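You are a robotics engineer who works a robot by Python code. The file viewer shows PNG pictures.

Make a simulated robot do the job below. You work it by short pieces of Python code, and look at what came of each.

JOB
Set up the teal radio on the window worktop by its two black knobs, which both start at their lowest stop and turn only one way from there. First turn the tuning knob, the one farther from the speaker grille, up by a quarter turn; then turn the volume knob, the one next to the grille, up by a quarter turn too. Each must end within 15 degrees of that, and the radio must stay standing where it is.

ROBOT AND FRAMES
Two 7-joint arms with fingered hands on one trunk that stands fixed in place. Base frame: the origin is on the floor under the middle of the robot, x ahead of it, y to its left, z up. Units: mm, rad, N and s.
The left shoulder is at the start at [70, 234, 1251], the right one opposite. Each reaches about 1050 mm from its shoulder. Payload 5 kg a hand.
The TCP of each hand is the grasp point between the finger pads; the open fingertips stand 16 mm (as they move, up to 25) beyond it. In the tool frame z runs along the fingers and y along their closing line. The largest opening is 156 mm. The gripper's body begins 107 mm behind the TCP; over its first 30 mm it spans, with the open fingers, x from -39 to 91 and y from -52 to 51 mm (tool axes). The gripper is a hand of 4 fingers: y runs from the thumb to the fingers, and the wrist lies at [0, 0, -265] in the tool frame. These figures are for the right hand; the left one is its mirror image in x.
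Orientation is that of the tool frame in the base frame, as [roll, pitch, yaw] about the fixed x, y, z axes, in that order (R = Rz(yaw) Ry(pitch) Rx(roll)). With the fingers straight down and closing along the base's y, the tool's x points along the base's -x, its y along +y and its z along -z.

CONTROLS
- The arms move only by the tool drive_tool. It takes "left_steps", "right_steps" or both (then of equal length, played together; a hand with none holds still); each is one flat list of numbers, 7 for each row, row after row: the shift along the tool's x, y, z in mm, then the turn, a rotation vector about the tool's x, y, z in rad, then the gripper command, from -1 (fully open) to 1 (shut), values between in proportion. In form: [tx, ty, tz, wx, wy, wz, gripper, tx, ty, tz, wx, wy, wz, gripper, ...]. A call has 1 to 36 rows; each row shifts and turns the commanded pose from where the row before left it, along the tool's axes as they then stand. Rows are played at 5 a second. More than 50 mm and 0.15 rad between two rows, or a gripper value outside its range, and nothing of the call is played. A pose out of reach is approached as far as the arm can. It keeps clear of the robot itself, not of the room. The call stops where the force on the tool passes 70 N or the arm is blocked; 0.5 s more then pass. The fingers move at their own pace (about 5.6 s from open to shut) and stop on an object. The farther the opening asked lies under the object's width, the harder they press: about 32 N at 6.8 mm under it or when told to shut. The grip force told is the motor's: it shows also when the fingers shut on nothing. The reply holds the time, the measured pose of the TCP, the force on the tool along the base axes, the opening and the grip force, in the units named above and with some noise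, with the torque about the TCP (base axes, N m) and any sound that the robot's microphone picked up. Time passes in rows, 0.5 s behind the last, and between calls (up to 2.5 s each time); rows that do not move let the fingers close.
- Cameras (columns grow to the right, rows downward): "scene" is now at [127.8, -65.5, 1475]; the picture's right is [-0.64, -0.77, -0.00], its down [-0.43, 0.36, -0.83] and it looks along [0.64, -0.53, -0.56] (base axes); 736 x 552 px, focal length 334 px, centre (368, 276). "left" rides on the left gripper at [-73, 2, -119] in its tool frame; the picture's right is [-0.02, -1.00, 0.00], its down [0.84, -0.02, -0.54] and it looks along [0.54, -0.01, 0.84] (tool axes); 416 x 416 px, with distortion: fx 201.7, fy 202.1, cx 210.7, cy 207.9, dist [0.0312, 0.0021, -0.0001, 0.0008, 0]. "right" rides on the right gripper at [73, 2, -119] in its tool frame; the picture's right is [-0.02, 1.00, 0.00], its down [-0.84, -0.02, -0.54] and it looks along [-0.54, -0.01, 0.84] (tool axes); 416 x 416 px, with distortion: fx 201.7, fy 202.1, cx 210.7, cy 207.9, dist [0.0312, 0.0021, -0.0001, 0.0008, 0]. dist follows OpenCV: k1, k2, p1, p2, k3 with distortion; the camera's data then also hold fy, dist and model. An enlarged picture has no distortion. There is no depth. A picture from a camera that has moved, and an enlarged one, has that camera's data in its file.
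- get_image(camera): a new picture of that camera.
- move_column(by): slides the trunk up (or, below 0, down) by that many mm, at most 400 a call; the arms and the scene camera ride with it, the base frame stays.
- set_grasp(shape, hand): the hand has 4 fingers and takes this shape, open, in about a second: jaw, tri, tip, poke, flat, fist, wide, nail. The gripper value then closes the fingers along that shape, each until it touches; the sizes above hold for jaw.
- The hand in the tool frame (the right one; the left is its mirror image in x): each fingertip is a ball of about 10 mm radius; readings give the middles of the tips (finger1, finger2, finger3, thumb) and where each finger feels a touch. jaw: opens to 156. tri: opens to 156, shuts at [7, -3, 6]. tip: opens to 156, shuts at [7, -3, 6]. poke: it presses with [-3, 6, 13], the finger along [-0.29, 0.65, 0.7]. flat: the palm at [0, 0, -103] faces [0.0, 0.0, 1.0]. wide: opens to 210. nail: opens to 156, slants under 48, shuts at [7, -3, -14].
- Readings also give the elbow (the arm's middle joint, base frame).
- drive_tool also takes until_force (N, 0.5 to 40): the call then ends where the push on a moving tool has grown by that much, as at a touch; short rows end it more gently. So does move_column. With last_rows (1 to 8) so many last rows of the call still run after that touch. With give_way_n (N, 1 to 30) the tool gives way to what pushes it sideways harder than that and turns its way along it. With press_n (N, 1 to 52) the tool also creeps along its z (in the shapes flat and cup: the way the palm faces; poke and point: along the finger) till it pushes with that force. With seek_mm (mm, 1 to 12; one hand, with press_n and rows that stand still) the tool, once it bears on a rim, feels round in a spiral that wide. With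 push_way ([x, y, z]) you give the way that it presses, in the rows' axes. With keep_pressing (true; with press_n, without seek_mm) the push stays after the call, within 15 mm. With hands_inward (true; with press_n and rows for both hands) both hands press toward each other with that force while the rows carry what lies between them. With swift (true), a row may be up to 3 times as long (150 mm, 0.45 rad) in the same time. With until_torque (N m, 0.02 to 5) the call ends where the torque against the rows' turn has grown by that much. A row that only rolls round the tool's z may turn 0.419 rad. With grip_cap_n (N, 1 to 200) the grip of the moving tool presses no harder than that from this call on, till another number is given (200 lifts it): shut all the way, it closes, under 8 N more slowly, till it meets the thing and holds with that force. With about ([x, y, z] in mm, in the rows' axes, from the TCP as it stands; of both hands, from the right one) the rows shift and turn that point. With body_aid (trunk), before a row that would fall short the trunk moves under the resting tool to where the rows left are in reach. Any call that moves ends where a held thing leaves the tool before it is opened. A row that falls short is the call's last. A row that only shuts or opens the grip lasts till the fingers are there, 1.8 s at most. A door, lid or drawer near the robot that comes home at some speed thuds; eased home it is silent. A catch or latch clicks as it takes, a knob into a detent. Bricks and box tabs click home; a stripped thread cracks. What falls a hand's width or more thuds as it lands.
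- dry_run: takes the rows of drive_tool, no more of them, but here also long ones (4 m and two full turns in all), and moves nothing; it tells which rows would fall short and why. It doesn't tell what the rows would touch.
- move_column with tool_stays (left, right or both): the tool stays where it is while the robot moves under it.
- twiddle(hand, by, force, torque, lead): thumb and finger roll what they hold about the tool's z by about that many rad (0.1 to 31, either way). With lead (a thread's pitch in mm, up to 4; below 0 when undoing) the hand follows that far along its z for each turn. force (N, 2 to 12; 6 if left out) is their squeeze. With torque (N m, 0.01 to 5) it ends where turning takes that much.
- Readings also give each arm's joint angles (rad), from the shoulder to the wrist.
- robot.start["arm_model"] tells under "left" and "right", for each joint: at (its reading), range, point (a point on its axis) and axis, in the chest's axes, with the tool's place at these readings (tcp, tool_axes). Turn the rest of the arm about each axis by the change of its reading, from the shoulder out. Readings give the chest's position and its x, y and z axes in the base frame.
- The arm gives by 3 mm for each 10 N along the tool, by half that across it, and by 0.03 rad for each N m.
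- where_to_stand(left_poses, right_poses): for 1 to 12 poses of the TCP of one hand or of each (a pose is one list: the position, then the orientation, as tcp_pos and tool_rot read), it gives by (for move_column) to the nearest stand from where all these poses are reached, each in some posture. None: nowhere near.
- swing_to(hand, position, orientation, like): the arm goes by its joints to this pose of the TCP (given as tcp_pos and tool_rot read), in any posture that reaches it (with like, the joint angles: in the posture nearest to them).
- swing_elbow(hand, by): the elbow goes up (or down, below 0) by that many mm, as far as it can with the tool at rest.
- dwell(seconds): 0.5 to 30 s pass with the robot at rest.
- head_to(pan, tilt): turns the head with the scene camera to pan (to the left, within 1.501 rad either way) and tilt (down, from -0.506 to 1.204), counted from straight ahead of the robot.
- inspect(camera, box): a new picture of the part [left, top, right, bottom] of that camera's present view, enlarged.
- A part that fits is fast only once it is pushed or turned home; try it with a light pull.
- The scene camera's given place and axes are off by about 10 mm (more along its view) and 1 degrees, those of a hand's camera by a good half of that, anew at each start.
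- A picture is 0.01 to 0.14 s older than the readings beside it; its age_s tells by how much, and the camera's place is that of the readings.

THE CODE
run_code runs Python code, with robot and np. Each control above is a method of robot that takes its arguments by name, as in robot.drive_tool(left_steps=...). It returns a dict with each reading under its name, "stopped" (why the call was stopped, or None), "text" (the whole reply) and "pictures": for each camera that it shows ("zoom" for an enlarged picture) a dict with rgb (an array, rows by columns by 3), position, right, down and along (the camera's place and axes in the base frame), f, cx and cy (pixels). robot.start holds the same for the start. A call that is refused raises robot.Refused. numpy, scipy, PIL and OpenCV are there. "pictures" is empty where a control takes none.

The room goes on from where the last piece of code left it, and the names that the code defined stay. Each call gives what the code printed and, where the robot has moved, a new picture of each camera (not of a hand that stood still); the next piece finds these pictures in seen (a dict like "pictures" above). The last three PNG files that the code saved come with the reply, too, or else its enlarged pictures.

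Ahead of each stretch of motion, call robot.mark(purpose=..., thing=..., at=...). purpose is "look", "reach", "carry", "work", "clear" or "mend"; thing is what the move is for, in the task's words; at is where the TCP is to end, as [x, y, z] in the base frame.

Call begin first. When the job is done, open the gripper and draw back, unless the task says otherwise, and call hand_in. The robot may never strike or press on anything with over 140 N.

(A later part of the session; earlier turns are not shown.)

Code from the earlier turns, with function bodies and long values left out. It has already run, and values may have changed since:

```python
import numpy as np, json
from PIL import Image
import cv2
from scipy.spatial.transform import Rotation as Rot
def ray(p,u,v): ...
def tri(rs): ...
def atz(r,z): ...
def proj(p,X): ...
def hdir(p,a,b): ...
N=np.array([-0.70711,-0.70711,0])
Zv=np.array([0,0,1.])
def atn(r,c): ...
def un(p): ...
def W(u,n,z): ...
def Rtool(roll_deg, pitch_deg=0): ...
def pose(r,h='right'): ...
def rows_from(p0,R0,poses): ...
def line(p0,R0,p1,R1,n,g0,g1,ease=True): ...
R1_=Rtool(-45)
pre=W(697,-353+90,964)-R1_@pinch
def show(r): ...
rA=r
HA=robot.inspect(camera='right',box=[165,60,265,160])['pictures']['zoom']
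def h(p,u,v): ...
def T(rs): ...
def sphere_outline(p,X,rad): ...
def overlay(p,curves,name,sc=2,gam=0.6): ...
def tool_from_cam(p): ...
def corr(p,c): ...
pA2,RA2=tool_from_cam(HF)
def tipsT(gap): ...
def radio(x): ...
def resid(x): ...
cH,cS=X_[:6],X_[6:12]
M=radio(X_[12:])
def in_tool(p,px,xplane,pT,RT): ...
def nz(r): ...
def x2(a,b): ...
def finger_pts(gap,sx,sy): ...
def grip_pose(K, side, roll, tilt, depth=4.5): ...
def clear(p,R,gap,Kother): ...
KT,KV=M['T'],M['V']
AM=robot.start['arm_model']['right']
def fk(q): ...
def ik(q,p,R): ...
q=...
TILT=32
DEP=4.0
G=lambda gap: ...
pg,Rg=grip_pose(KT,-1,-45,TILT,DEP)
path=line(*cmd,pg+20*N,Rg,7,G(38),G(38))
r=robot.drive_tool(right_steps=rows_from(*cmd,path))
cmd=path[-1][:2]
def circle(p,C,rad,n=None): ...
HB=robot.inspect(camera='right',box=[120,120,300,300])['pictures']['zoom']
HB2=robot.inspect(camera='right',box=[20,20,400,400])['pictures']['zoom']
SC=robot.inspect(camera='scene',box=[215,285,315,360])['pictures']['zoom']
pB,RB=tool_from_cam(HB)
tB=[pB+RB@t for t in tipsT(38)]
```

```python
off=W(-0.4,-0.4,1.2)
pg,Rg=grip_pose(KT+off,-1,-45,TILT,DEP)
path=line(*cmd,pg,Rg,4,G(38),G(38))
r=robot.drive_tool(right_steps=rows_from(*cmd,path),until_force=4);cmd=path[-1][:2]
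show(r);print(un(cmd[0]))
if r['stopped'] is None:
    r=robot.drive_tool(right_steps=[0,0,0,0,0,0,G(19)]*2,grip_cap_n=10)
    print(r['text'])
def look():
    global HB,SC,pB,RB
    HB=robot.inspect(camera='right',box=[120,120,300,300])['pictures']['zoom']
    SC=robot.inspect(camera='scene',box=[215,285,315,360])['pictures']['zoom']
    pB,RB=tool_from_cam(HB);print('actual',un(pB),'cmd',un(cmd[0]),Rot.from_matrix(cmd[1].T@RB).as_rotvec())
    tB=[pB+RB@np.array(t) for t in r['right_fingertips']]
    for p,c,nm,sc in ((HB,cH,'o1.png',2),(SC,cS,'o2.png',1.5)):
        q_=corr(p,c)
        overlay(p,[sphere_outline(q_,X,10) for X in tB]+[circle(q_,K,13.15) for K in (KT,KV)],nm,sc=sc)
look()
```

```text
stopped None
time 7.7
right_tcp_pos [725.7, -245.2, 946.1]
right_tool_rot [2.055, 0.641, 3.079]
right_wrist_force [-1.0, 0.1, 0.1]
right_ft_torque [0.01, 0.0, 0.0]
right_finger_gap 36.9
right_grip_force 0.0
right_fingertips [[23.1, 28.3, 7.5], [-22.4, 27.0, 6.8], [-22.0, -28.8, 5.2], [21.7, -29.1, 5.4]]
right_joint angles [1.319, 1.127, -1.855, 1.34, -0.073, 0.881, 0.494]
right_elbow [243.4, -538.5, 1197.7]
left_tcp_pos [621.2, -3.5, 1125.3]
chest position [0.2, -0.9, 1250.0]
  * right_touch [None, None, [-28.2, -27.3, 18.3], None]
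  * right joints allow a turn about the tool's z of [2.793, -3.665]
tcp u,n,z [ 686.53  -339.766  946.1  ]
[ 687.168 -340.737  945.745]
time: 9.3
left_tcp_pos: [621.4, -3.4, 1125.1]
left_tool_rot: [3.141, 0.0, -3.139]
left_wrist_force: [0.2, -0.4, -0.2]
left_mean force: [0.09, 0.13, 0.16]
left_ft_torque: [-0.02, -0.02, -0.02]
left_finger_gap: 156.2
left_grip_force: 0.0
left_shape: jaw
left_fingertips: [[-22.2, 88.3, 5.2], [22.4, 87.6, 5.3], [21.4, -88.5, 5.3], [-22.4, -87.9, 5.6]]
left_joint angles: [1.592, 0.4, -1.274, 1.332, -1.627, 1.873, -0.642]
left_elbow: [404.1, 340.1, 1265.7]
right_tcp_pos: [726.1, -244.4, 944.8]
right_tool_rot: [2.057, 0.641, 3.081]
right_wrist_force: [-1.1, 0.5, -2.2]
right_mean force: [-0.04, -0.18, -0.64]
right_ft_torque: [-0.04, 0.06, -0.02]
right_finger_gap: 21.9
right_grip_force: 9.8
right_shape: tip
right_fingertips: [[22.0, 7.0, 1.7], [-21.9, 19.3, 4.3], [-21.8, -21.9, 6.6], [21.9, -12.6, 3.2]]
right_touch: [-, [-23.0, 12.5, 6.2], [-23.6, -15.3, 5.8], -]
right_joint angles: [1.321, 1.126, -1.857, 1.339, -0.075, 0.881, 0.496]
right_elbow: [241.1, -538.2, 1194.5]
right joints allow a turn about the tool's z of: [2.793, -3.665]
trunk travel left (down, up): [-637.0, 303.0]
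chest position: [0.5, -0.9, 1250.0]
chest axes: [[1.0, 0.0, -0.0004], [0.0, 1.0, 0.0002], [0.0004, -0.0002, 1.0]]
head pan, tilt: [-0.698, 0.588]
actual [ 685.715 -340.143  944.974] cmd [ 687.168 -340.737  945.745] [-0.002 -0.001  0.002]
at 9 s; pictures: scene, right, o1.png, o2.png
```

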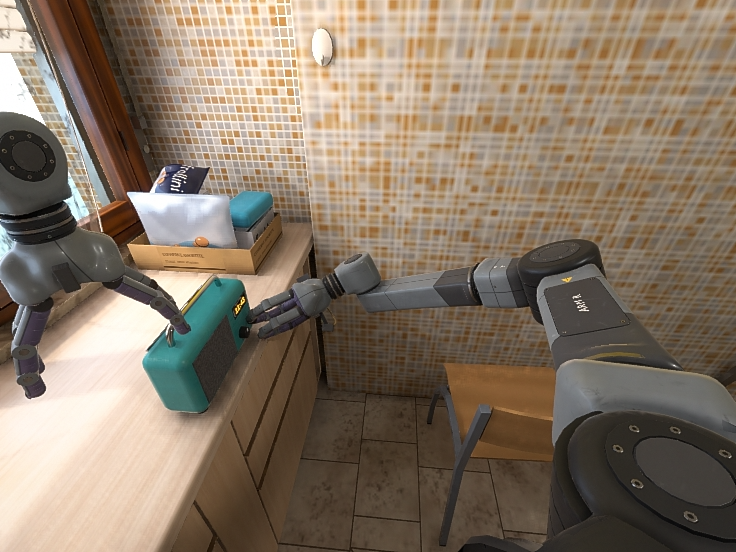

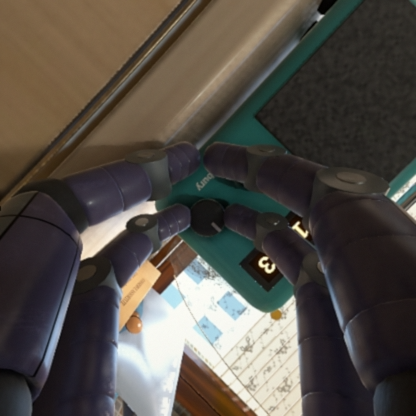

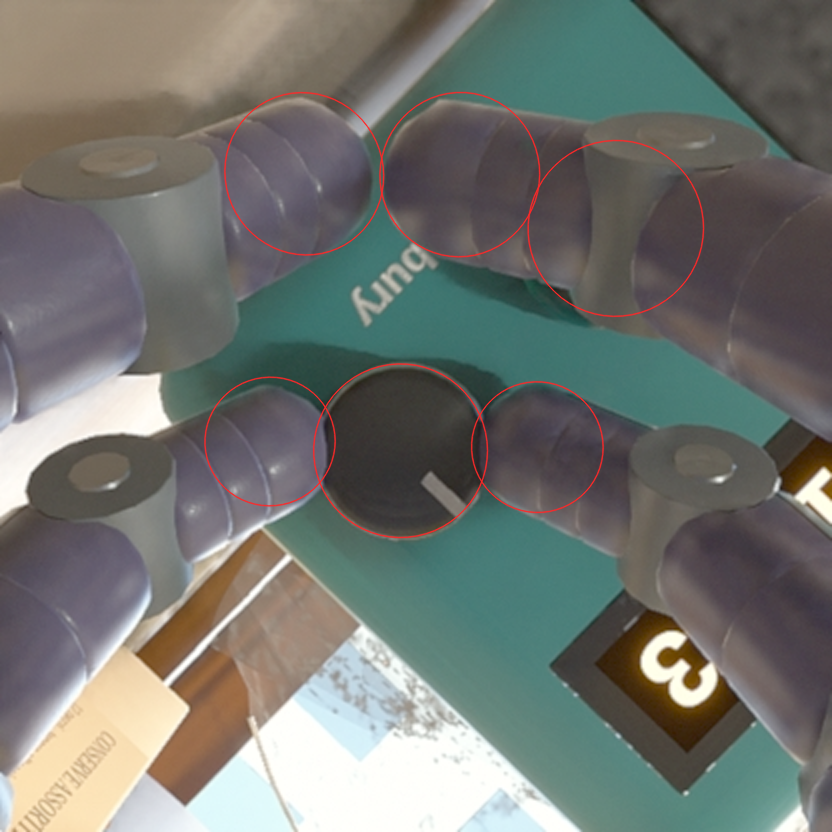

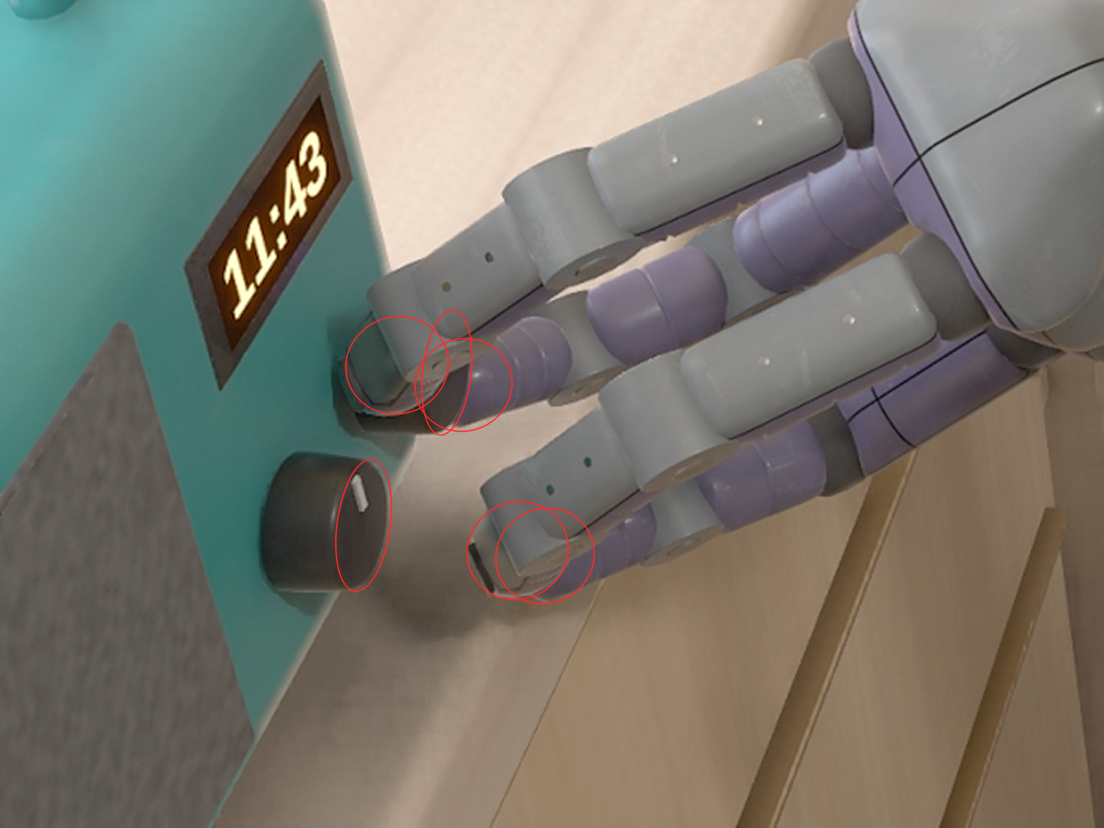

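```python
AX=-(Rot.from_rotvec([0,0,M['d']['yaw']*0.5]).as_matrix()@N)
def arc(pR,C,angs,g):
    out=[]
    for a in angs:
        Q=Rot.from_rotvec(AX*np.radians(a)).as_matrix()
        out.append((C+Q@(pR[0]-C),Q@pR[1],g))
    return out
def rectify(p,C,half=24,sc=10):
    g_=np.arange(-half*sc,half*sc)/sc+0.5/sc
    a,b=np.meshgrid(g_,-g_)
    X=C+a[...,None]*M['u']+b[...,None]*Zv-p['position']
    mx=(X@p['right'])/(X@p['along'])*p['f']+p['cx']-0.5;my=(X@p['down'])/(X@p['along'])*p['f']+p['cy']-0.5
    return cv2.remap(p['rgb'],mx.astype(np.float32),my.astype(np.float32),cv2.INTER_CUBIC),a,b
def mark_angle(p,C):
    im,a,b=rectify(p,C);v=im[...,0].astype(float);m=np.hypot(a,b)<11
    lo=np.median(v[m]);hi=np.percentile(v[m],98.5);k=m&(v>(lo+hi)/2)
    n_,lab=cv2.connectedComponents(k.astype(np.uint8));k=lab==1+np.argmax([(lab==i).sum() for i in range(1,n_)])
    ev,E=np.linalg.eigh(np.cov(a[k],b[k]));d=E[:,1]*np.sign(E[:,1]@[a[k].mean(),b[k].mean()])
    return np.degrees(np.arctan2(a[k].mean(),b[k].mean())).round(1),np.degrees(np.arctan2(*d)).round(1),k.sum()/100
print('start marks',mark_angle(corr(HA,cH),KT),mark_angle(corr(HA,cH),KV),'now',mark_angle(corr(HB,cH),KT))
grip0=cmd;CT=KT+W(0.4,0,0.6)
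robot.mark(purpose='work',thing='tuning knob',at=[float(x) for x in arc(grip0,CT,[90],0)[0][0]])
path=arc(grip0,CT,[3,8,13,18],G(19))
r=robot.drive_tool(right_steps=rows_from(*cmd,path),until_torque=0.2);cmd=path[-1][:2]
show(r);look();print(mark_angle(corr(HB,cH),KT))
```

```text
start marks (np.float64(4.1), np.float64(-0.5), np.float64(13.88)) (np.float64(-0.3), np.float64(0.4), np.float64(13.21)) now (np.float64(1.4), np.float64(0.2), np.float64(12.53))
stopped None
time 10.6
right_tcp_pos [723.8, -243.4, 949.9]
right_tool_rot [1.836, 0.386, 2.967]
right_wrist_force [-1.9, 1.3, -2.9]
right_ft_torque [0.0, 0.11, 0.01]
right_finger_gap 22.0
right_grip_force 10.2
right_fingertips [[22.0, 7.0, 1.7], [-21.9, 19.3, 4.3], [-21.8, -21.9, 6.6], [21.9, -12.6, 3.2]]
right_joint angles [1.271, 1.054, -1.855, 1.218, 0.072, 1.063, 0.658]
right_elbow [258.7, -523.2, 1181.0]
left_tcp_pos [621.3, -3.4, 1125.2]
chest position [0.3, -0.8, 1250.0]
  * right_touch [None, [-22.5, 11.9, 5.8], [-22.7, -15.7, 6.2], None]
  * right joints allow a turn about the tool's z of [2.618, -3.84]
tcp u,n,z [ 683.914 -339.696  949.9  ]
actual [ 683.562 -340.196  949.596] cmd [ 684.546 -340.729  949.88 ] [ 0.003 -0.002  0.008]
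(np.float64(22.8), np.float64(16.4), np.float64(14.01))
at 11 s; pictures: scene, right, o1.png, o2.png
```

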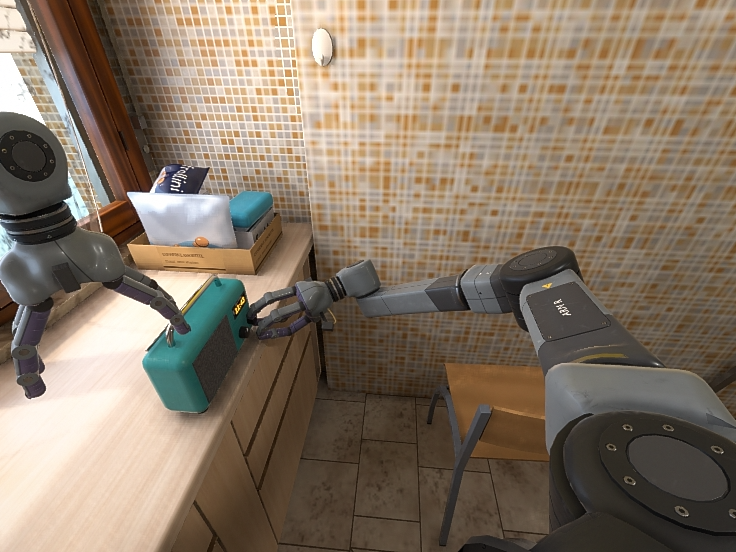

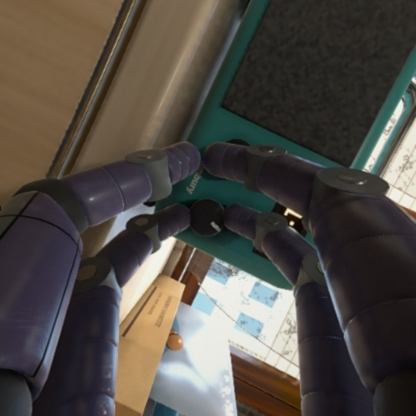

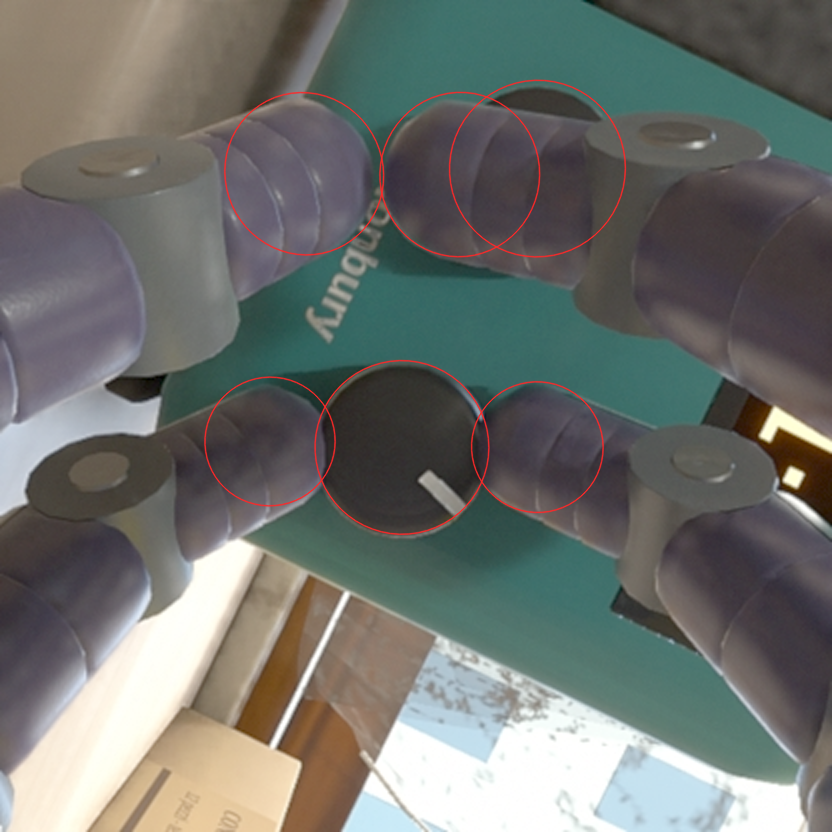

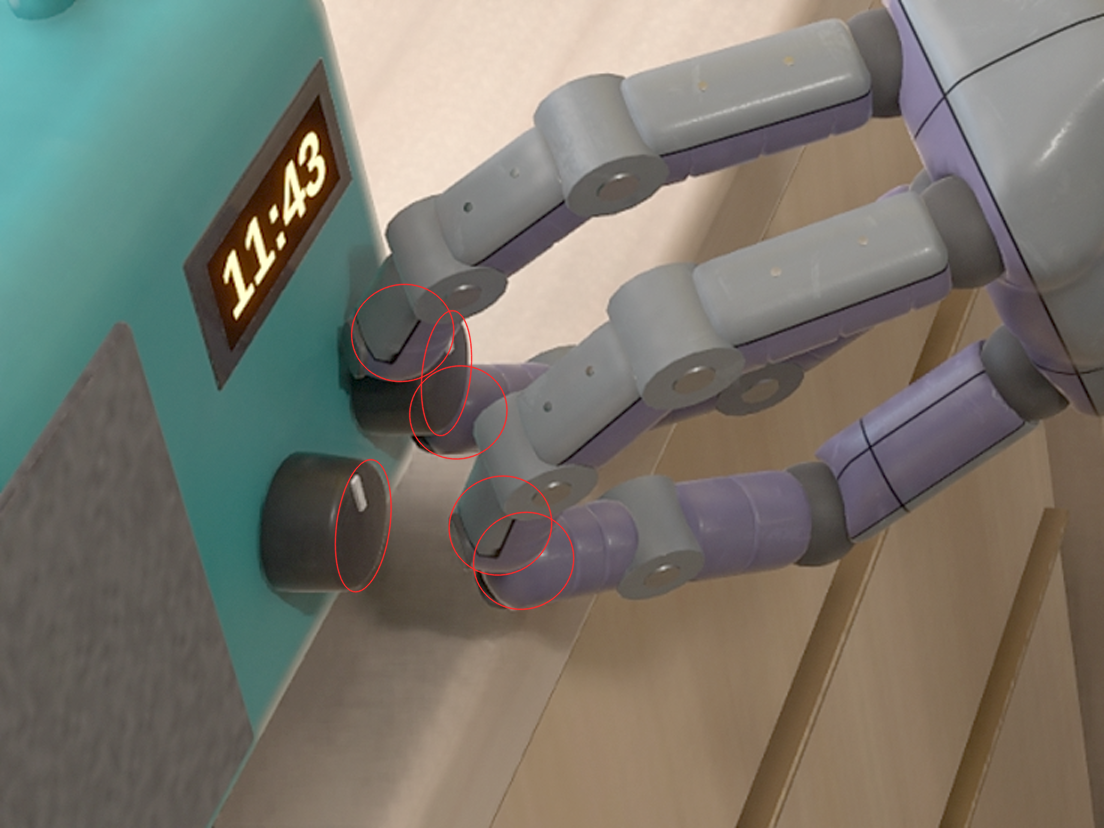

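```python
angs=[22,28,34,40,46,52,58,64,70,76,82,87,91]
path=arc(grip0,CT,angs,G(19))
path=[(p+W(-0.9,0,-1.1)*min(1,(i+1)/8),R,g_) for i,(p,R,g_) in enumerate(path)]
r=robot.drive_tool(right_steps=rows_from(*cmd,path),until_torque=0.3);cmd=path[-1][:2]
show(r);look();print(mark_angle(corr(HB,cH),KT))
```

```text
stopped None
time 13.4
right_tcp_pos [727.4, -246.0, 967.9]
right_tool_rot [1.074, -0.659, 3.087]
right_wrist_force [-0.7, -0.6, 1.0]
right_ft_torque [-0.04, -0.07, 0.0]
right_finger_gap 21.6
right_grip_force 10.0
right_fingertips [[22.0, 7.0, 1.7], [-22.7, 18.9, 5.0], [-21.7, -21.2, 7.0], [21.9, -12.6, 3.2]]
right_joint angles [1.016, 0.866, -1.791, 1.051, 0.681, 1.429, 1.384]
right_elbow [282.3, -478.5, 1113.2]
left_tcp_pos [621.0, -3.2, 1125.4]
chest position [-0.0, 0.1, 1250.9]
  * right_touch [None, [-23.1, 12.8, 5.4], [-23.1, -14.8, 6.3], None]
  * right joints allow a turn about the tool's z of [1.745, -4.712]
  * heard click
tcp u,n,z [ 688.298 -340.403  967.9  ]
actual [ 686.511 -340.768  967.778] cmd [ 687.873 -340.741  966.911] [ 0.001 -0.002  0.002]
(np.float64(94.3), np.float64(90.9), np.float64(15.77))
at 14 s; pictures: scene, right, o1.png, o2.png
```

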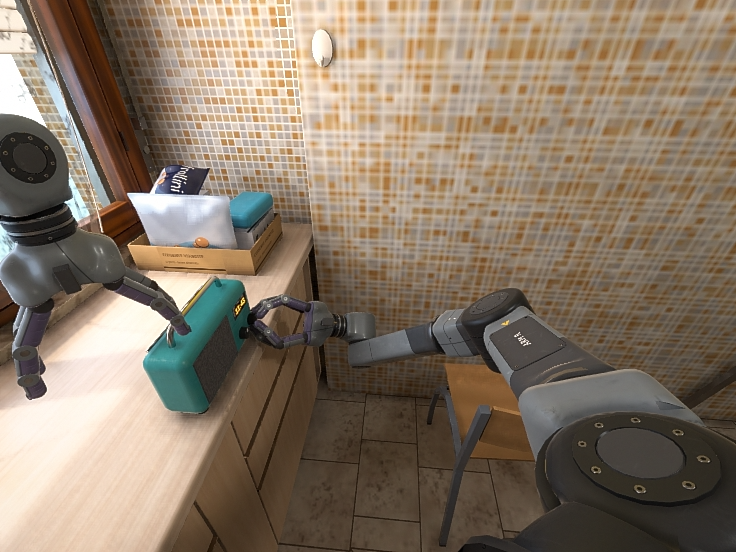

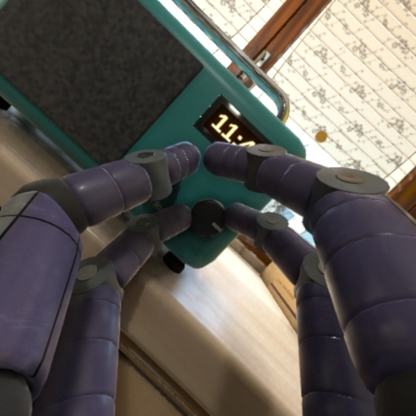

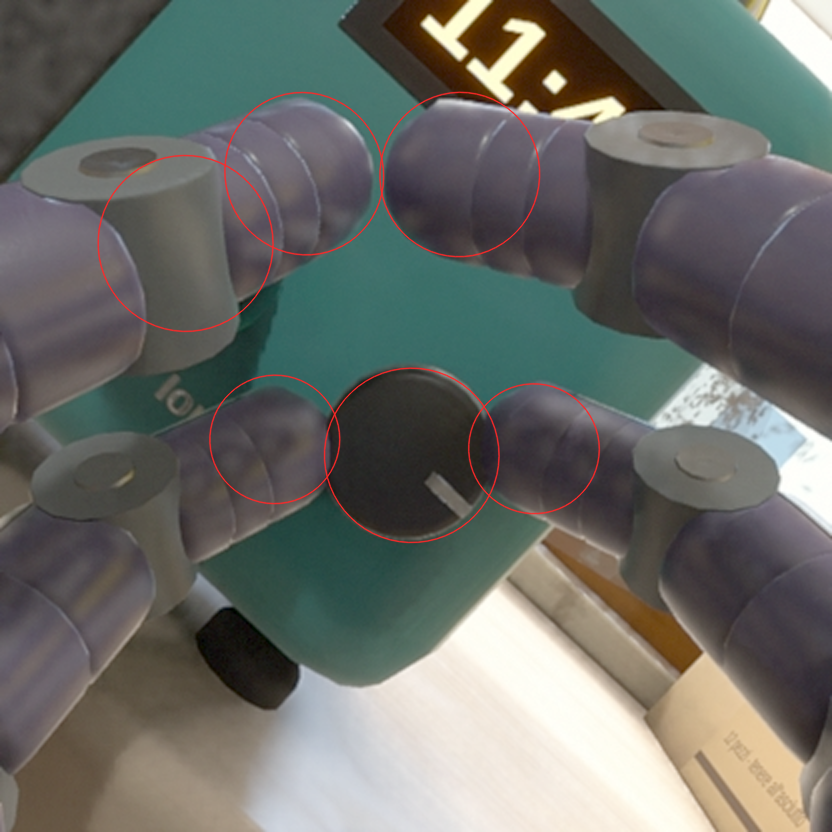

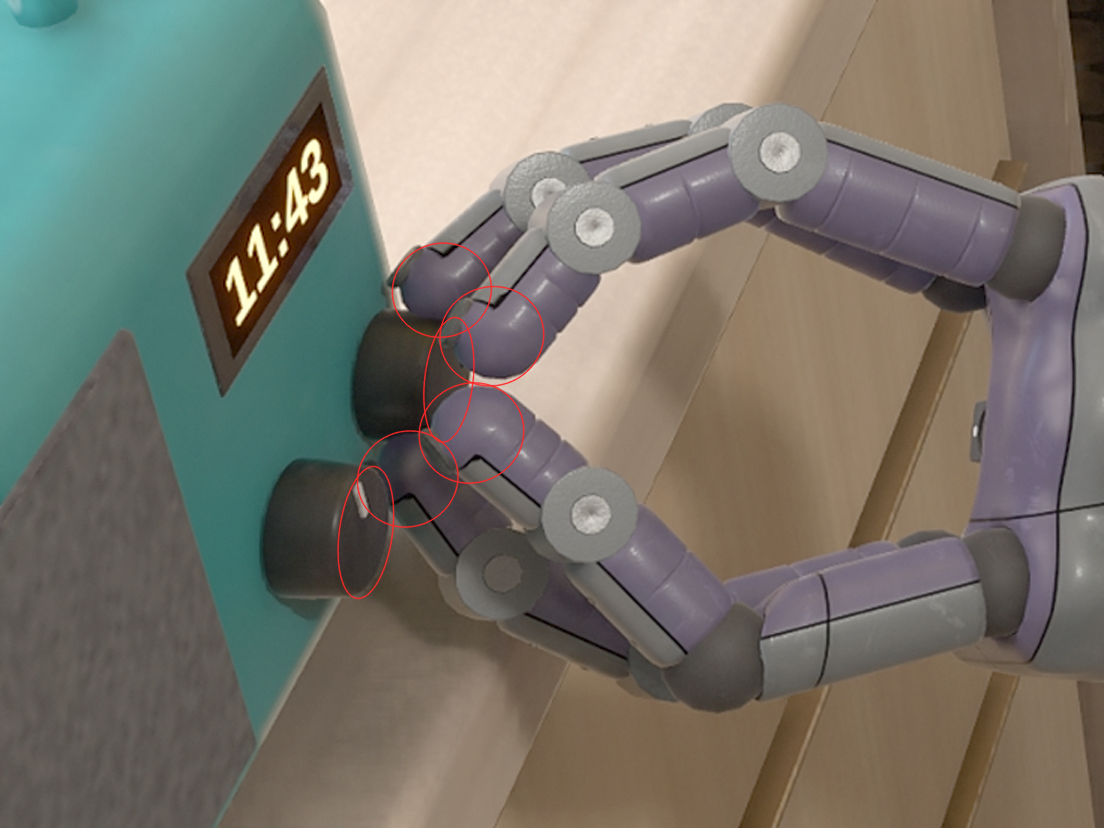

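```python
robot.mark(purpose='clear',thing='tuning knob',at=[float(x) for x in cmd[0]+20*N])
r=robot.drive_tool(right_steps=[0,0,0,0,0,0,G(37)])
print(r['right_finger_gap'],r['right_fingertips'],r.get('right_touch'),r['time'])
assert r['right_finger_gap']>32
offV=W(-0.3,0.3,0.9)
pgV,RgV=grip_pose(KV+offV,-1,-45,TILT,DEP)
robot.mark(purpose='reach',thing='volume knob',at=[float(x) for x in pgV])
pin=np.array([-22,0,6.])
a0=cmd[0]+cmd[1]@pin;a1=pgV+RgV@pin
outs=[5,13,21,26,29,30,30,30,30,30,29,28,26,23,20]
fr=np.array([0,1,4,10,17,25,33,41,49,57,65,73,81,87,91])/91
path=[]
for o,f in zip(outs,fr):
    R=grip_pose(KV,-1,46-91*f,TILT,DEP)[1]
    s=np.clip((f-0.04)/0.96,0,1)
    path.append((a0+(a1-a0)*s+o*N-R@pin,R,G(37)))
print(np.array([clear(p,R,37,KV)[:2]+clear(p,R,37,KT)[1:2] for p,R,_ in path]).min(0))
r=robot.drive_tool(right_steps=rows_from(*cmd,path));cmd=path[-1][:2]
show(r);look();print(mark_angle(corr(HB,cH),KT),mark_angle(corr(HB,cH),KV))
```

```text
37.1 [[21.9, 28.1, 5.2], [-21.7, 28.1, 5.8], [-21.5, -28.4, 5.8], [22.5, -27.7, 5.1]] [None, [-27.7, 28.6, 16.8], None, None] 14.9
[8.849 9.411 5.042]
stopped None
time 18.4
right_tcp_pos [678.1, -228.0, 949.2]
right_tool_rot [2.061, 0.64, 3.079]
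right_wrist_force [0.1, -0.6, -0.4]
right_ft_torque [-0.03, -0.01, 0.01]
right_finger_gap 36.9
right_grip_force 0.1
right_fingertips [[21.9, 28.1, 5.2], [-22.6, 27.5, 6.1], [-21.5, -28.4, 5.8], [22.5, -27.7, 5.1]]
right_joint angles [1.271, 1.251, -1.808, 1.546, -0.134, 0.785, 0.506]
right_elbow [204.1, -558.1, 1205.3]
left_tcp_pos [621.3, -3.3, 1125.2]
chest position [0.3, 0.1, 1250.7]
  * right joints allow a turn about the tool's z of [2.793, -3.665]
tcp u,n,z [ 640.709 -318.27   949.2  ]
actual [ 638.554 -318.709  947.394] cmd [ 640.742 -319.768  945.445] [ 0.004 -0.002  0.001]
(np.float64(86.4), np.float64(90.3), np.float64(14.09)) (np.float64(-5.4), np.float64(-0.7), np.float64(13.38))
at 18 s; pictures: scene, right, o1.png, o2.png
```

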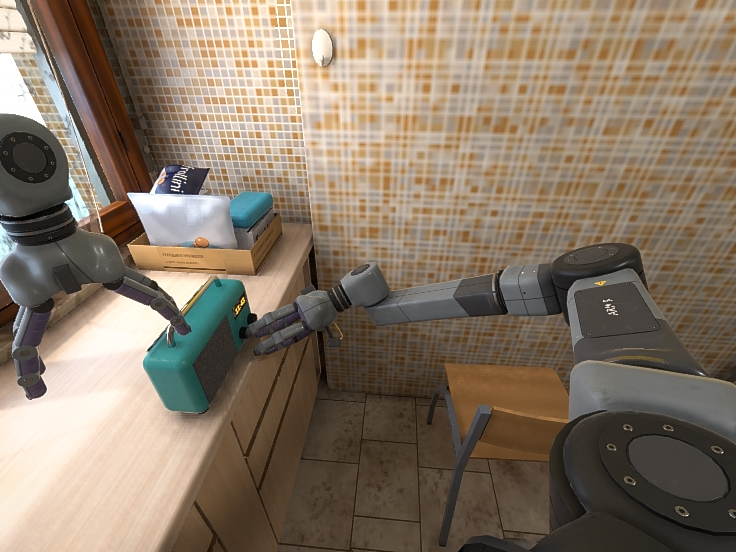

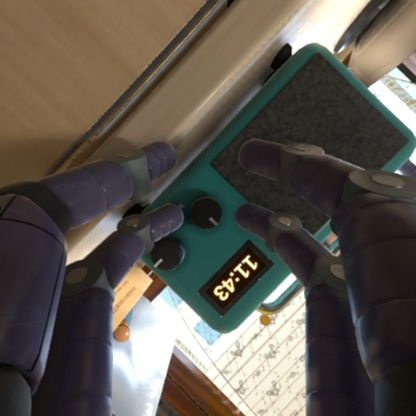

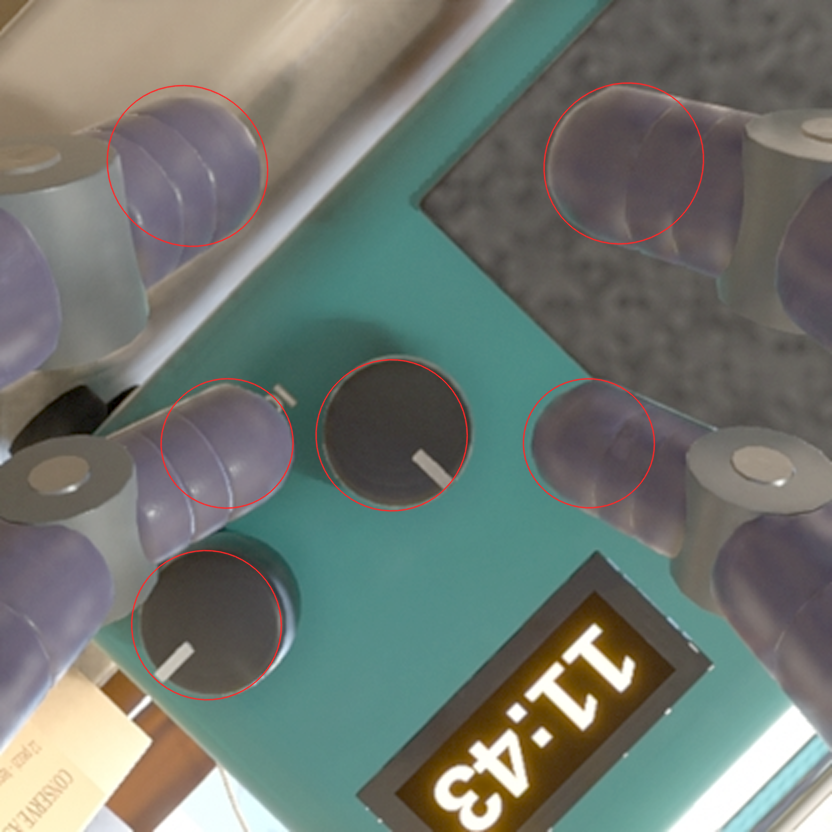

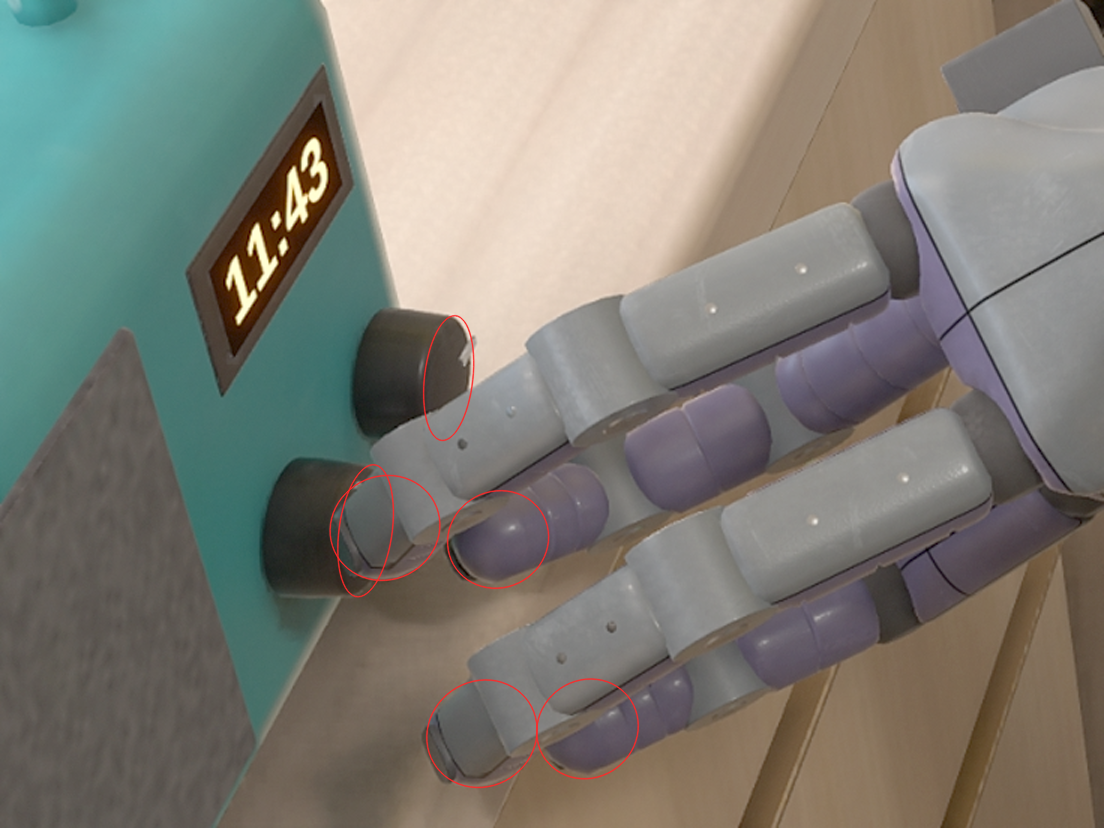

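```python
corrV=W(-0.9,0.2,-2.9)
path=line(*cmd,pgV+corrV,RgV,4,G(37),G(37))
path=[(p+W(-0.9,0,-2.9)*e,R,g_) for (p,R,g_),e in zip(path,(0.3,0.4,0.2,0))]
r=robot.drive_tool(right_steps=rows_from(*cmd,path),until_force=4);cmd=path[-1][:2]
show(r);look()
def knob_px(p):
    im=p['rgb'].astype(float);yy,xx=np.mgrid[:416,:416]
    gr=cv2.GaussianBlur(im[...,1]+im[...,2],(0,0),1.0);best=None
    t=np.linspace(0,2*np.pi,90)
    for cx in np.arange(185,226,0.5):
        for cy in np.arange(204,246,0.5):
            f=lambda R_:gr[np.round(cy+R_*np.sin(t)).astype(int),np.round(cx+R_*np.cos(t)).astype(int)]
            s=np.clip(f(46)-f(41),-30,30).sum()
            if best is None or s>best[0]:best=(s,cx,cy)
    return 2*np.array(best[1:])+1
kp=knob_px(HB);print('knob px',kp,'offset mm',(kp-[411,449])/6.6)
if r['stopped'] is None and np.abs(kp-[411,449]).max()<13:
    r=robot.drive_tool(right_steps=[0,0,0,0,0,0,G(19)]*2,grip_cap_n=10)
    show(r);look();print(mark_angle(corr(HB,cH),KV))
```

```text
stopped None
time 19.7
right_tcp_pos [690.2, -211.4, 943.9]
right_tool_rot [2.059, 0.642, 3.08]
right_wrist_force [-0.2, -0.2, 0.0]
right_ft_torque [-0.01, -0.03, 0.01]
right_finger_gap 36.9
right_grip_force 0.0
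right_fingertips [[21.9, 28.1, 5.2], [-22.6, 27.5, 6.1], [-21.5, -28.4, 5.8], [22.5, -27.7, 5.1]]
right_joint angles [1.265, 1.204, -1.801, 1.518, -0.129, 0.77, 0.513]
right_elbow [215.3, -550.8, 1197.4]
left_tcp_pos [621.3, -3.3, 1125.2]
chest position [0.2, 0.1, 1250.7]
  * right joints allow a turn about the tool's z of [2.793, -3.84]
tcp u,n,z [ 637.527 -338.564  943.9  ]
actual [ 638.309 -338.934  944.269] cmd [ 639.842 -339.568  942.545] [ 0.003 -0.001  0.001]
knob px [402. 468.] offset mm [-1.364  2.879]
at 20 s; pictures: scene, right, o1.png, o2.png
```

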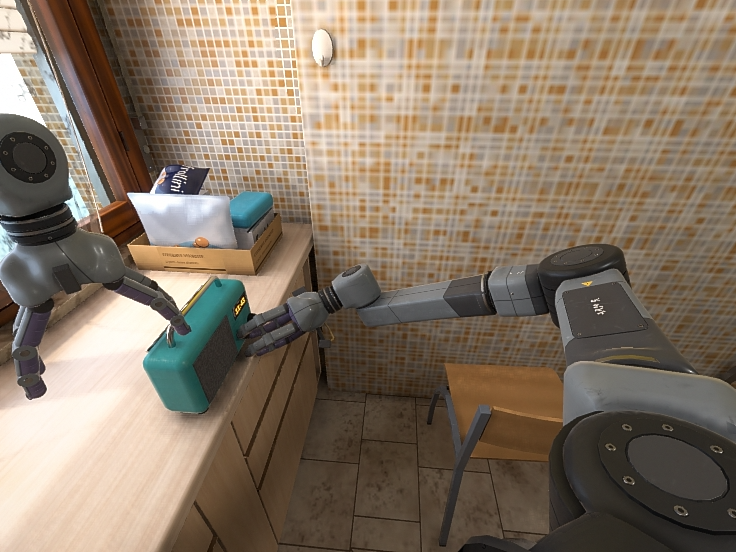

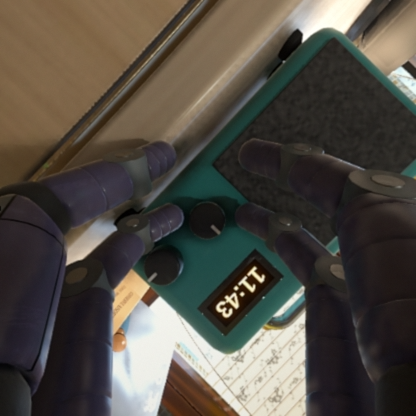

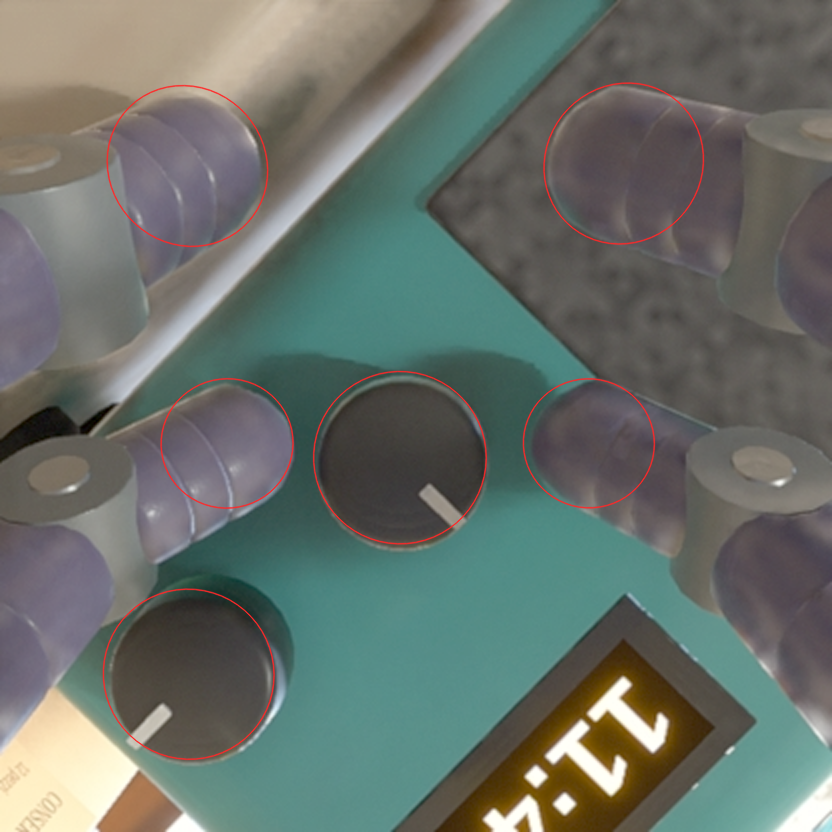

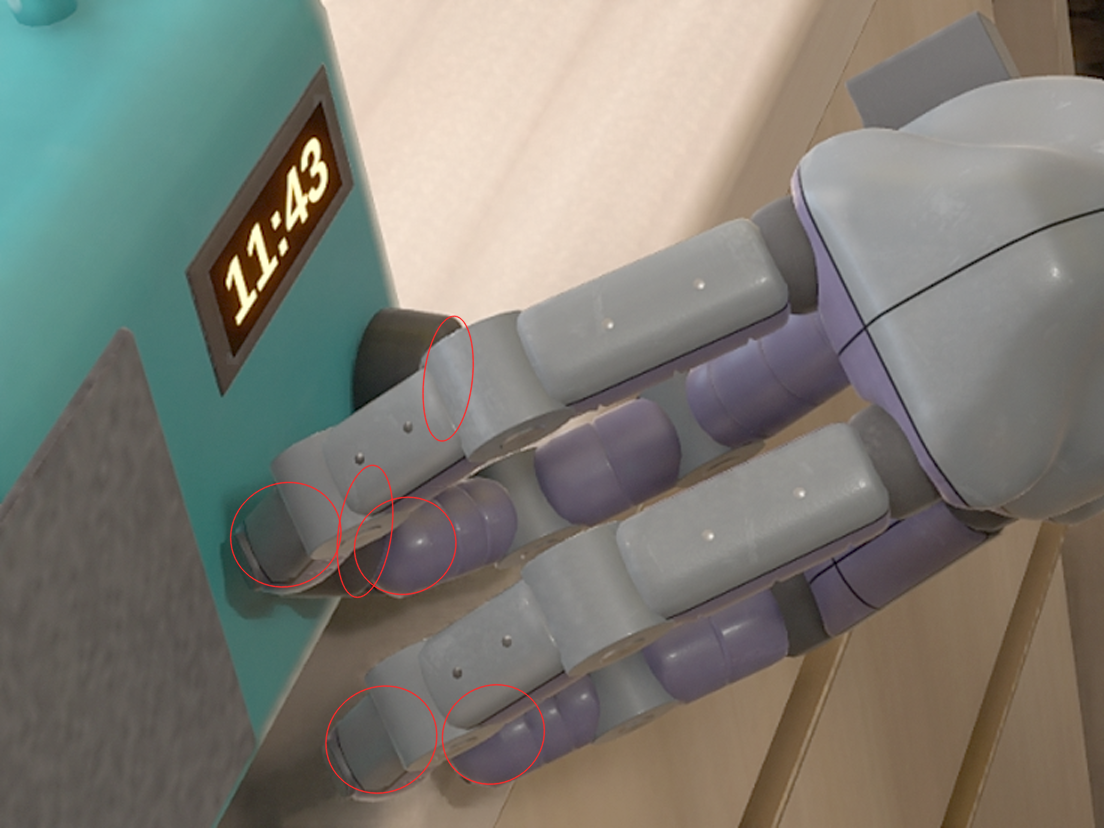

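```python
tgt=cmd[0]+W(2.0,-0.5,0.6)
path=[(tgt,cmd[1],G(19))]
r=robot.drive_tool(right_steps=rows_from(*cmd,path)+[0,0,0,0,0,0,G(19)],grip_cap_n=10);cmd=path[-1][:2]
show(r);look();kp=knob_px(HB);print(kp,mark_angle(corr(HB,cH),KV))
tc=r.get('right_touch',[None]*4)
ok=r['stopped'] is None and tc[1] is not None and tc[2] is not None and r['right_grip_force']>7 and 19<r['right_finger_gap']<28 and np.abs(kp-[411,451]).max()<14
print('ok',ok)
if ok:
    a0=cmd[0]+cmd[1]@pin
    angs=[3,8,14,20,26,32,38,44,50,56,62,68,74,80,85,89,91]
    path=[]
    for a in angs:
        R=grip_pose(KV,-1,-45+a,TILT,DEP)[1]
        path.append((a0+W(-0.5,0,1.3)*a/91-R@pin,R,G(19)))
    robot.mark(purpose='work',thing='volume knob',at=[float(x) for x in path[-1][0]])
    r=robot.drive_tool(right_steps=rows_from(*cmd,path),until_torque=0.22);cmd=path[-1][:2]
    show(r);look();print(mark_angle(corr(HB,cH),KV))
```

```text
stopped None
time 20.6
right_tcp_pos [692.1, -213.3, 944.7]
right_tool_rot [2.062, 0.64, 3.081]
right_wrist_force [-0.4, 0.1, 0.4]
right_ft_torque [0.05, -0.02, -0.03]
right_finger_gap 21.0
right_grip_force 8.2
right_fingertips [[22.2, 19.8, 6.2], [-22.7, 21.7, 5.0], [-21.6, -21.6, 7.3], [22.0, -19.0, 6.6]]
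right_joint angles [1.267, 1.199, -1.801, 1.51, -0.129, 0.773, 0.517]
right_elbow [220.6, -549.6, 1197.3]
left_tcp_pos [621.3, -3.5, 1125.2]
chest position [0.3, -0.1, 1250.7]
  * right_touch [None, [-22.7, 12.1, 5.7], [-23.5, -12.9, 6.9], None]
  * right joints allow a turn about the tool's z of [2.793, -3.84]
tcp u,n,z [ 640.214 -338.564  944.7  ]
actual [ 640.342 -339.706  943.758] cmd [ 641.842 -340.068  943.145] [ 0.004 -0.001  0.004]
[409. 454.] (np.float64(3.4), np.float64(-0.9), np.float64(14.72))
ok True
stopped None
time 24.3
right_tcp_pos [693.4, -213.8, 966.8]
right_tool_rot [1.065, -0.659, 3.094]
right_wrist_force [-1.9, -1.2, -1.1]
right_ft_torque [-0.04, 0.04, -0.03]
right_finger_gap 18.8
right_grip_force 0.1
right_fingertips [[22.1, 19.5, 6.8], [-22.0, 19.8, 6.4], [-22.0, -20.9, 6.0], [22.0, -19.0, 6.6]]
right_joint angles [1.012, 0.949, -1.801, 1.262, 0.686, 1.349, 1.286]
right_elbow [262.8, -501.8, 1122.2]
left_tcp_pos [621.1, -3.4, 1125.4]
chest position [-0.0, -0.1, 1250.6]
  * right_touch [None, [-22.5, 12.7, 8.3], [-22.6, -14.1, 9.0], None]
  * right joints allow a turn about the tool's z of [1.745, -4.887]
tcp u,n,z [ 641.487 -339.13   966.8  ]
actual [ 640.258 -340.479  966.519] cmd [ 641.534 -340.068  966.523] [-0.001  0.003  0.003]
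(np.float64(92.5), np.float64(84.7), np.float64(16.95))
at 24 s; pictures: scene, right, o1.png, o2.png
```

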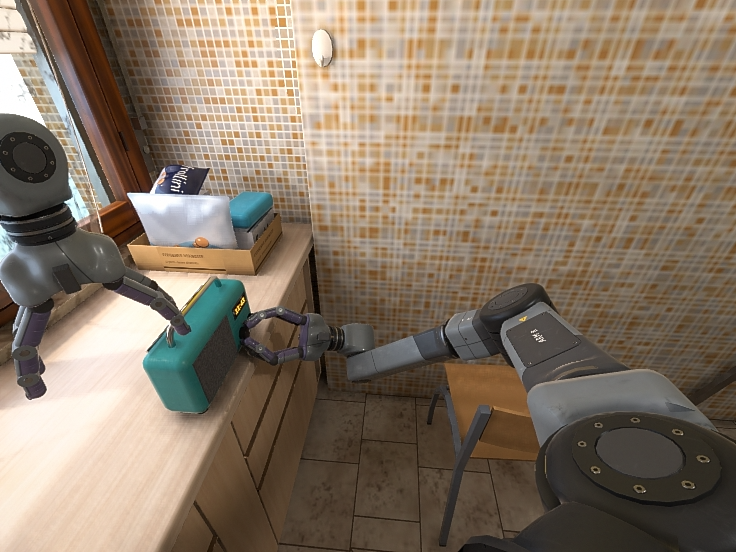

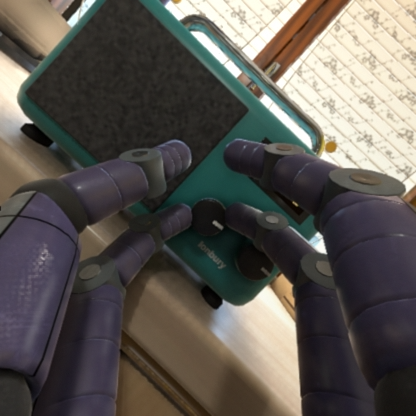

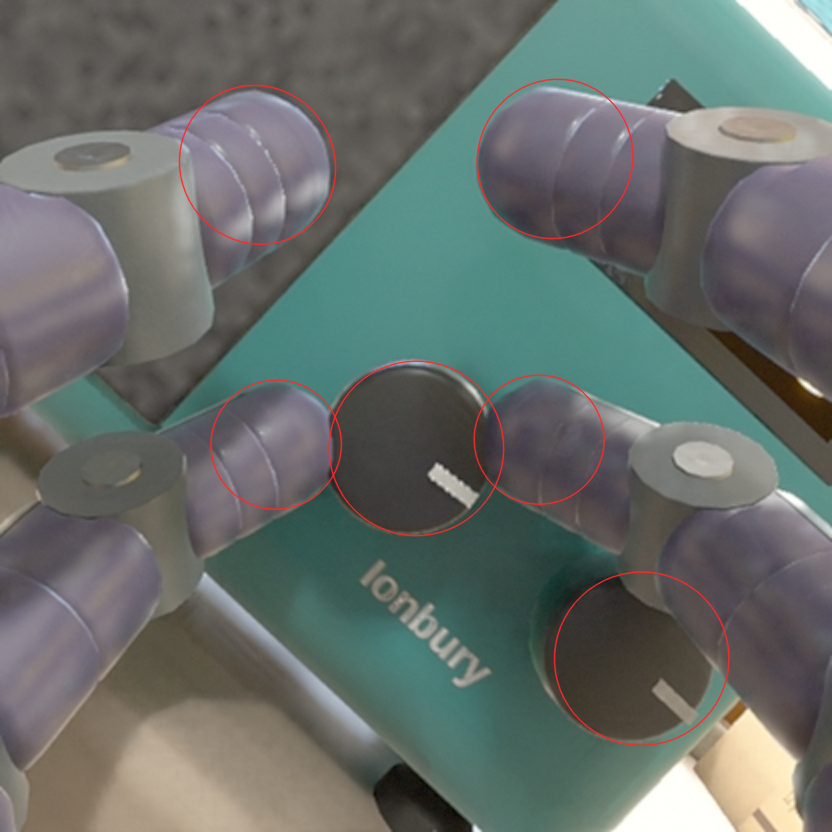

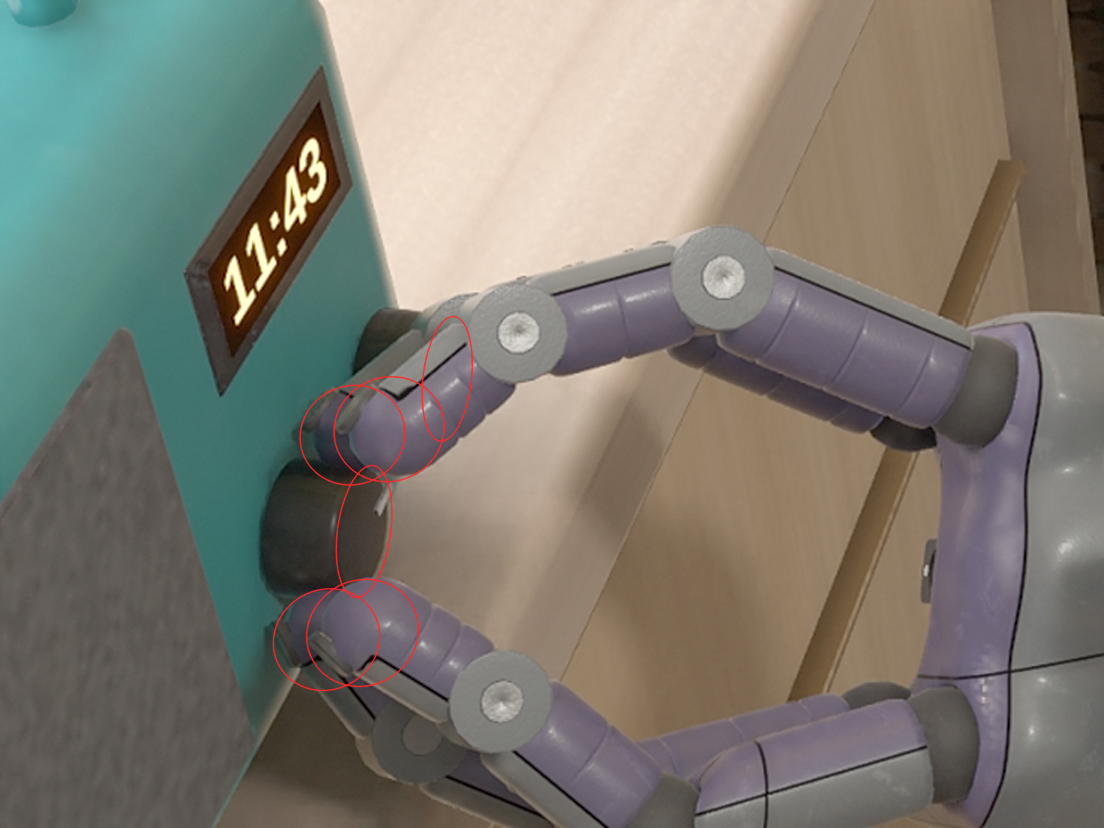

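```python
for i in range(2):
    HZ=robot.inspect(camera='right',box=[180,188,280,288])['pictures']['zoom']
    print(mark_angle(corr(HZ,cH),KV),mark_angle(corr(HZ,cH),KT))
im,_,_=rectify(corr(HZ,cH),(KT+KV)/2,half=44,sc=10)
Image.fromarray((255*(im/255.)**0.7).astype(np.uint8)).save('o1.png')
```

```text
(np.float64(92.7), np.float64(84.5), np.float64(15.58)) (np.float64(100.0), np.float64(89.3), np.float64(14.77))
(np.float64(92.7), np.float64(84.5), np.float64(15.56)) (np.float64(100.0), np.float64(89.3), np.float64(14.76))
at 24 s; pictures: o1.png
```

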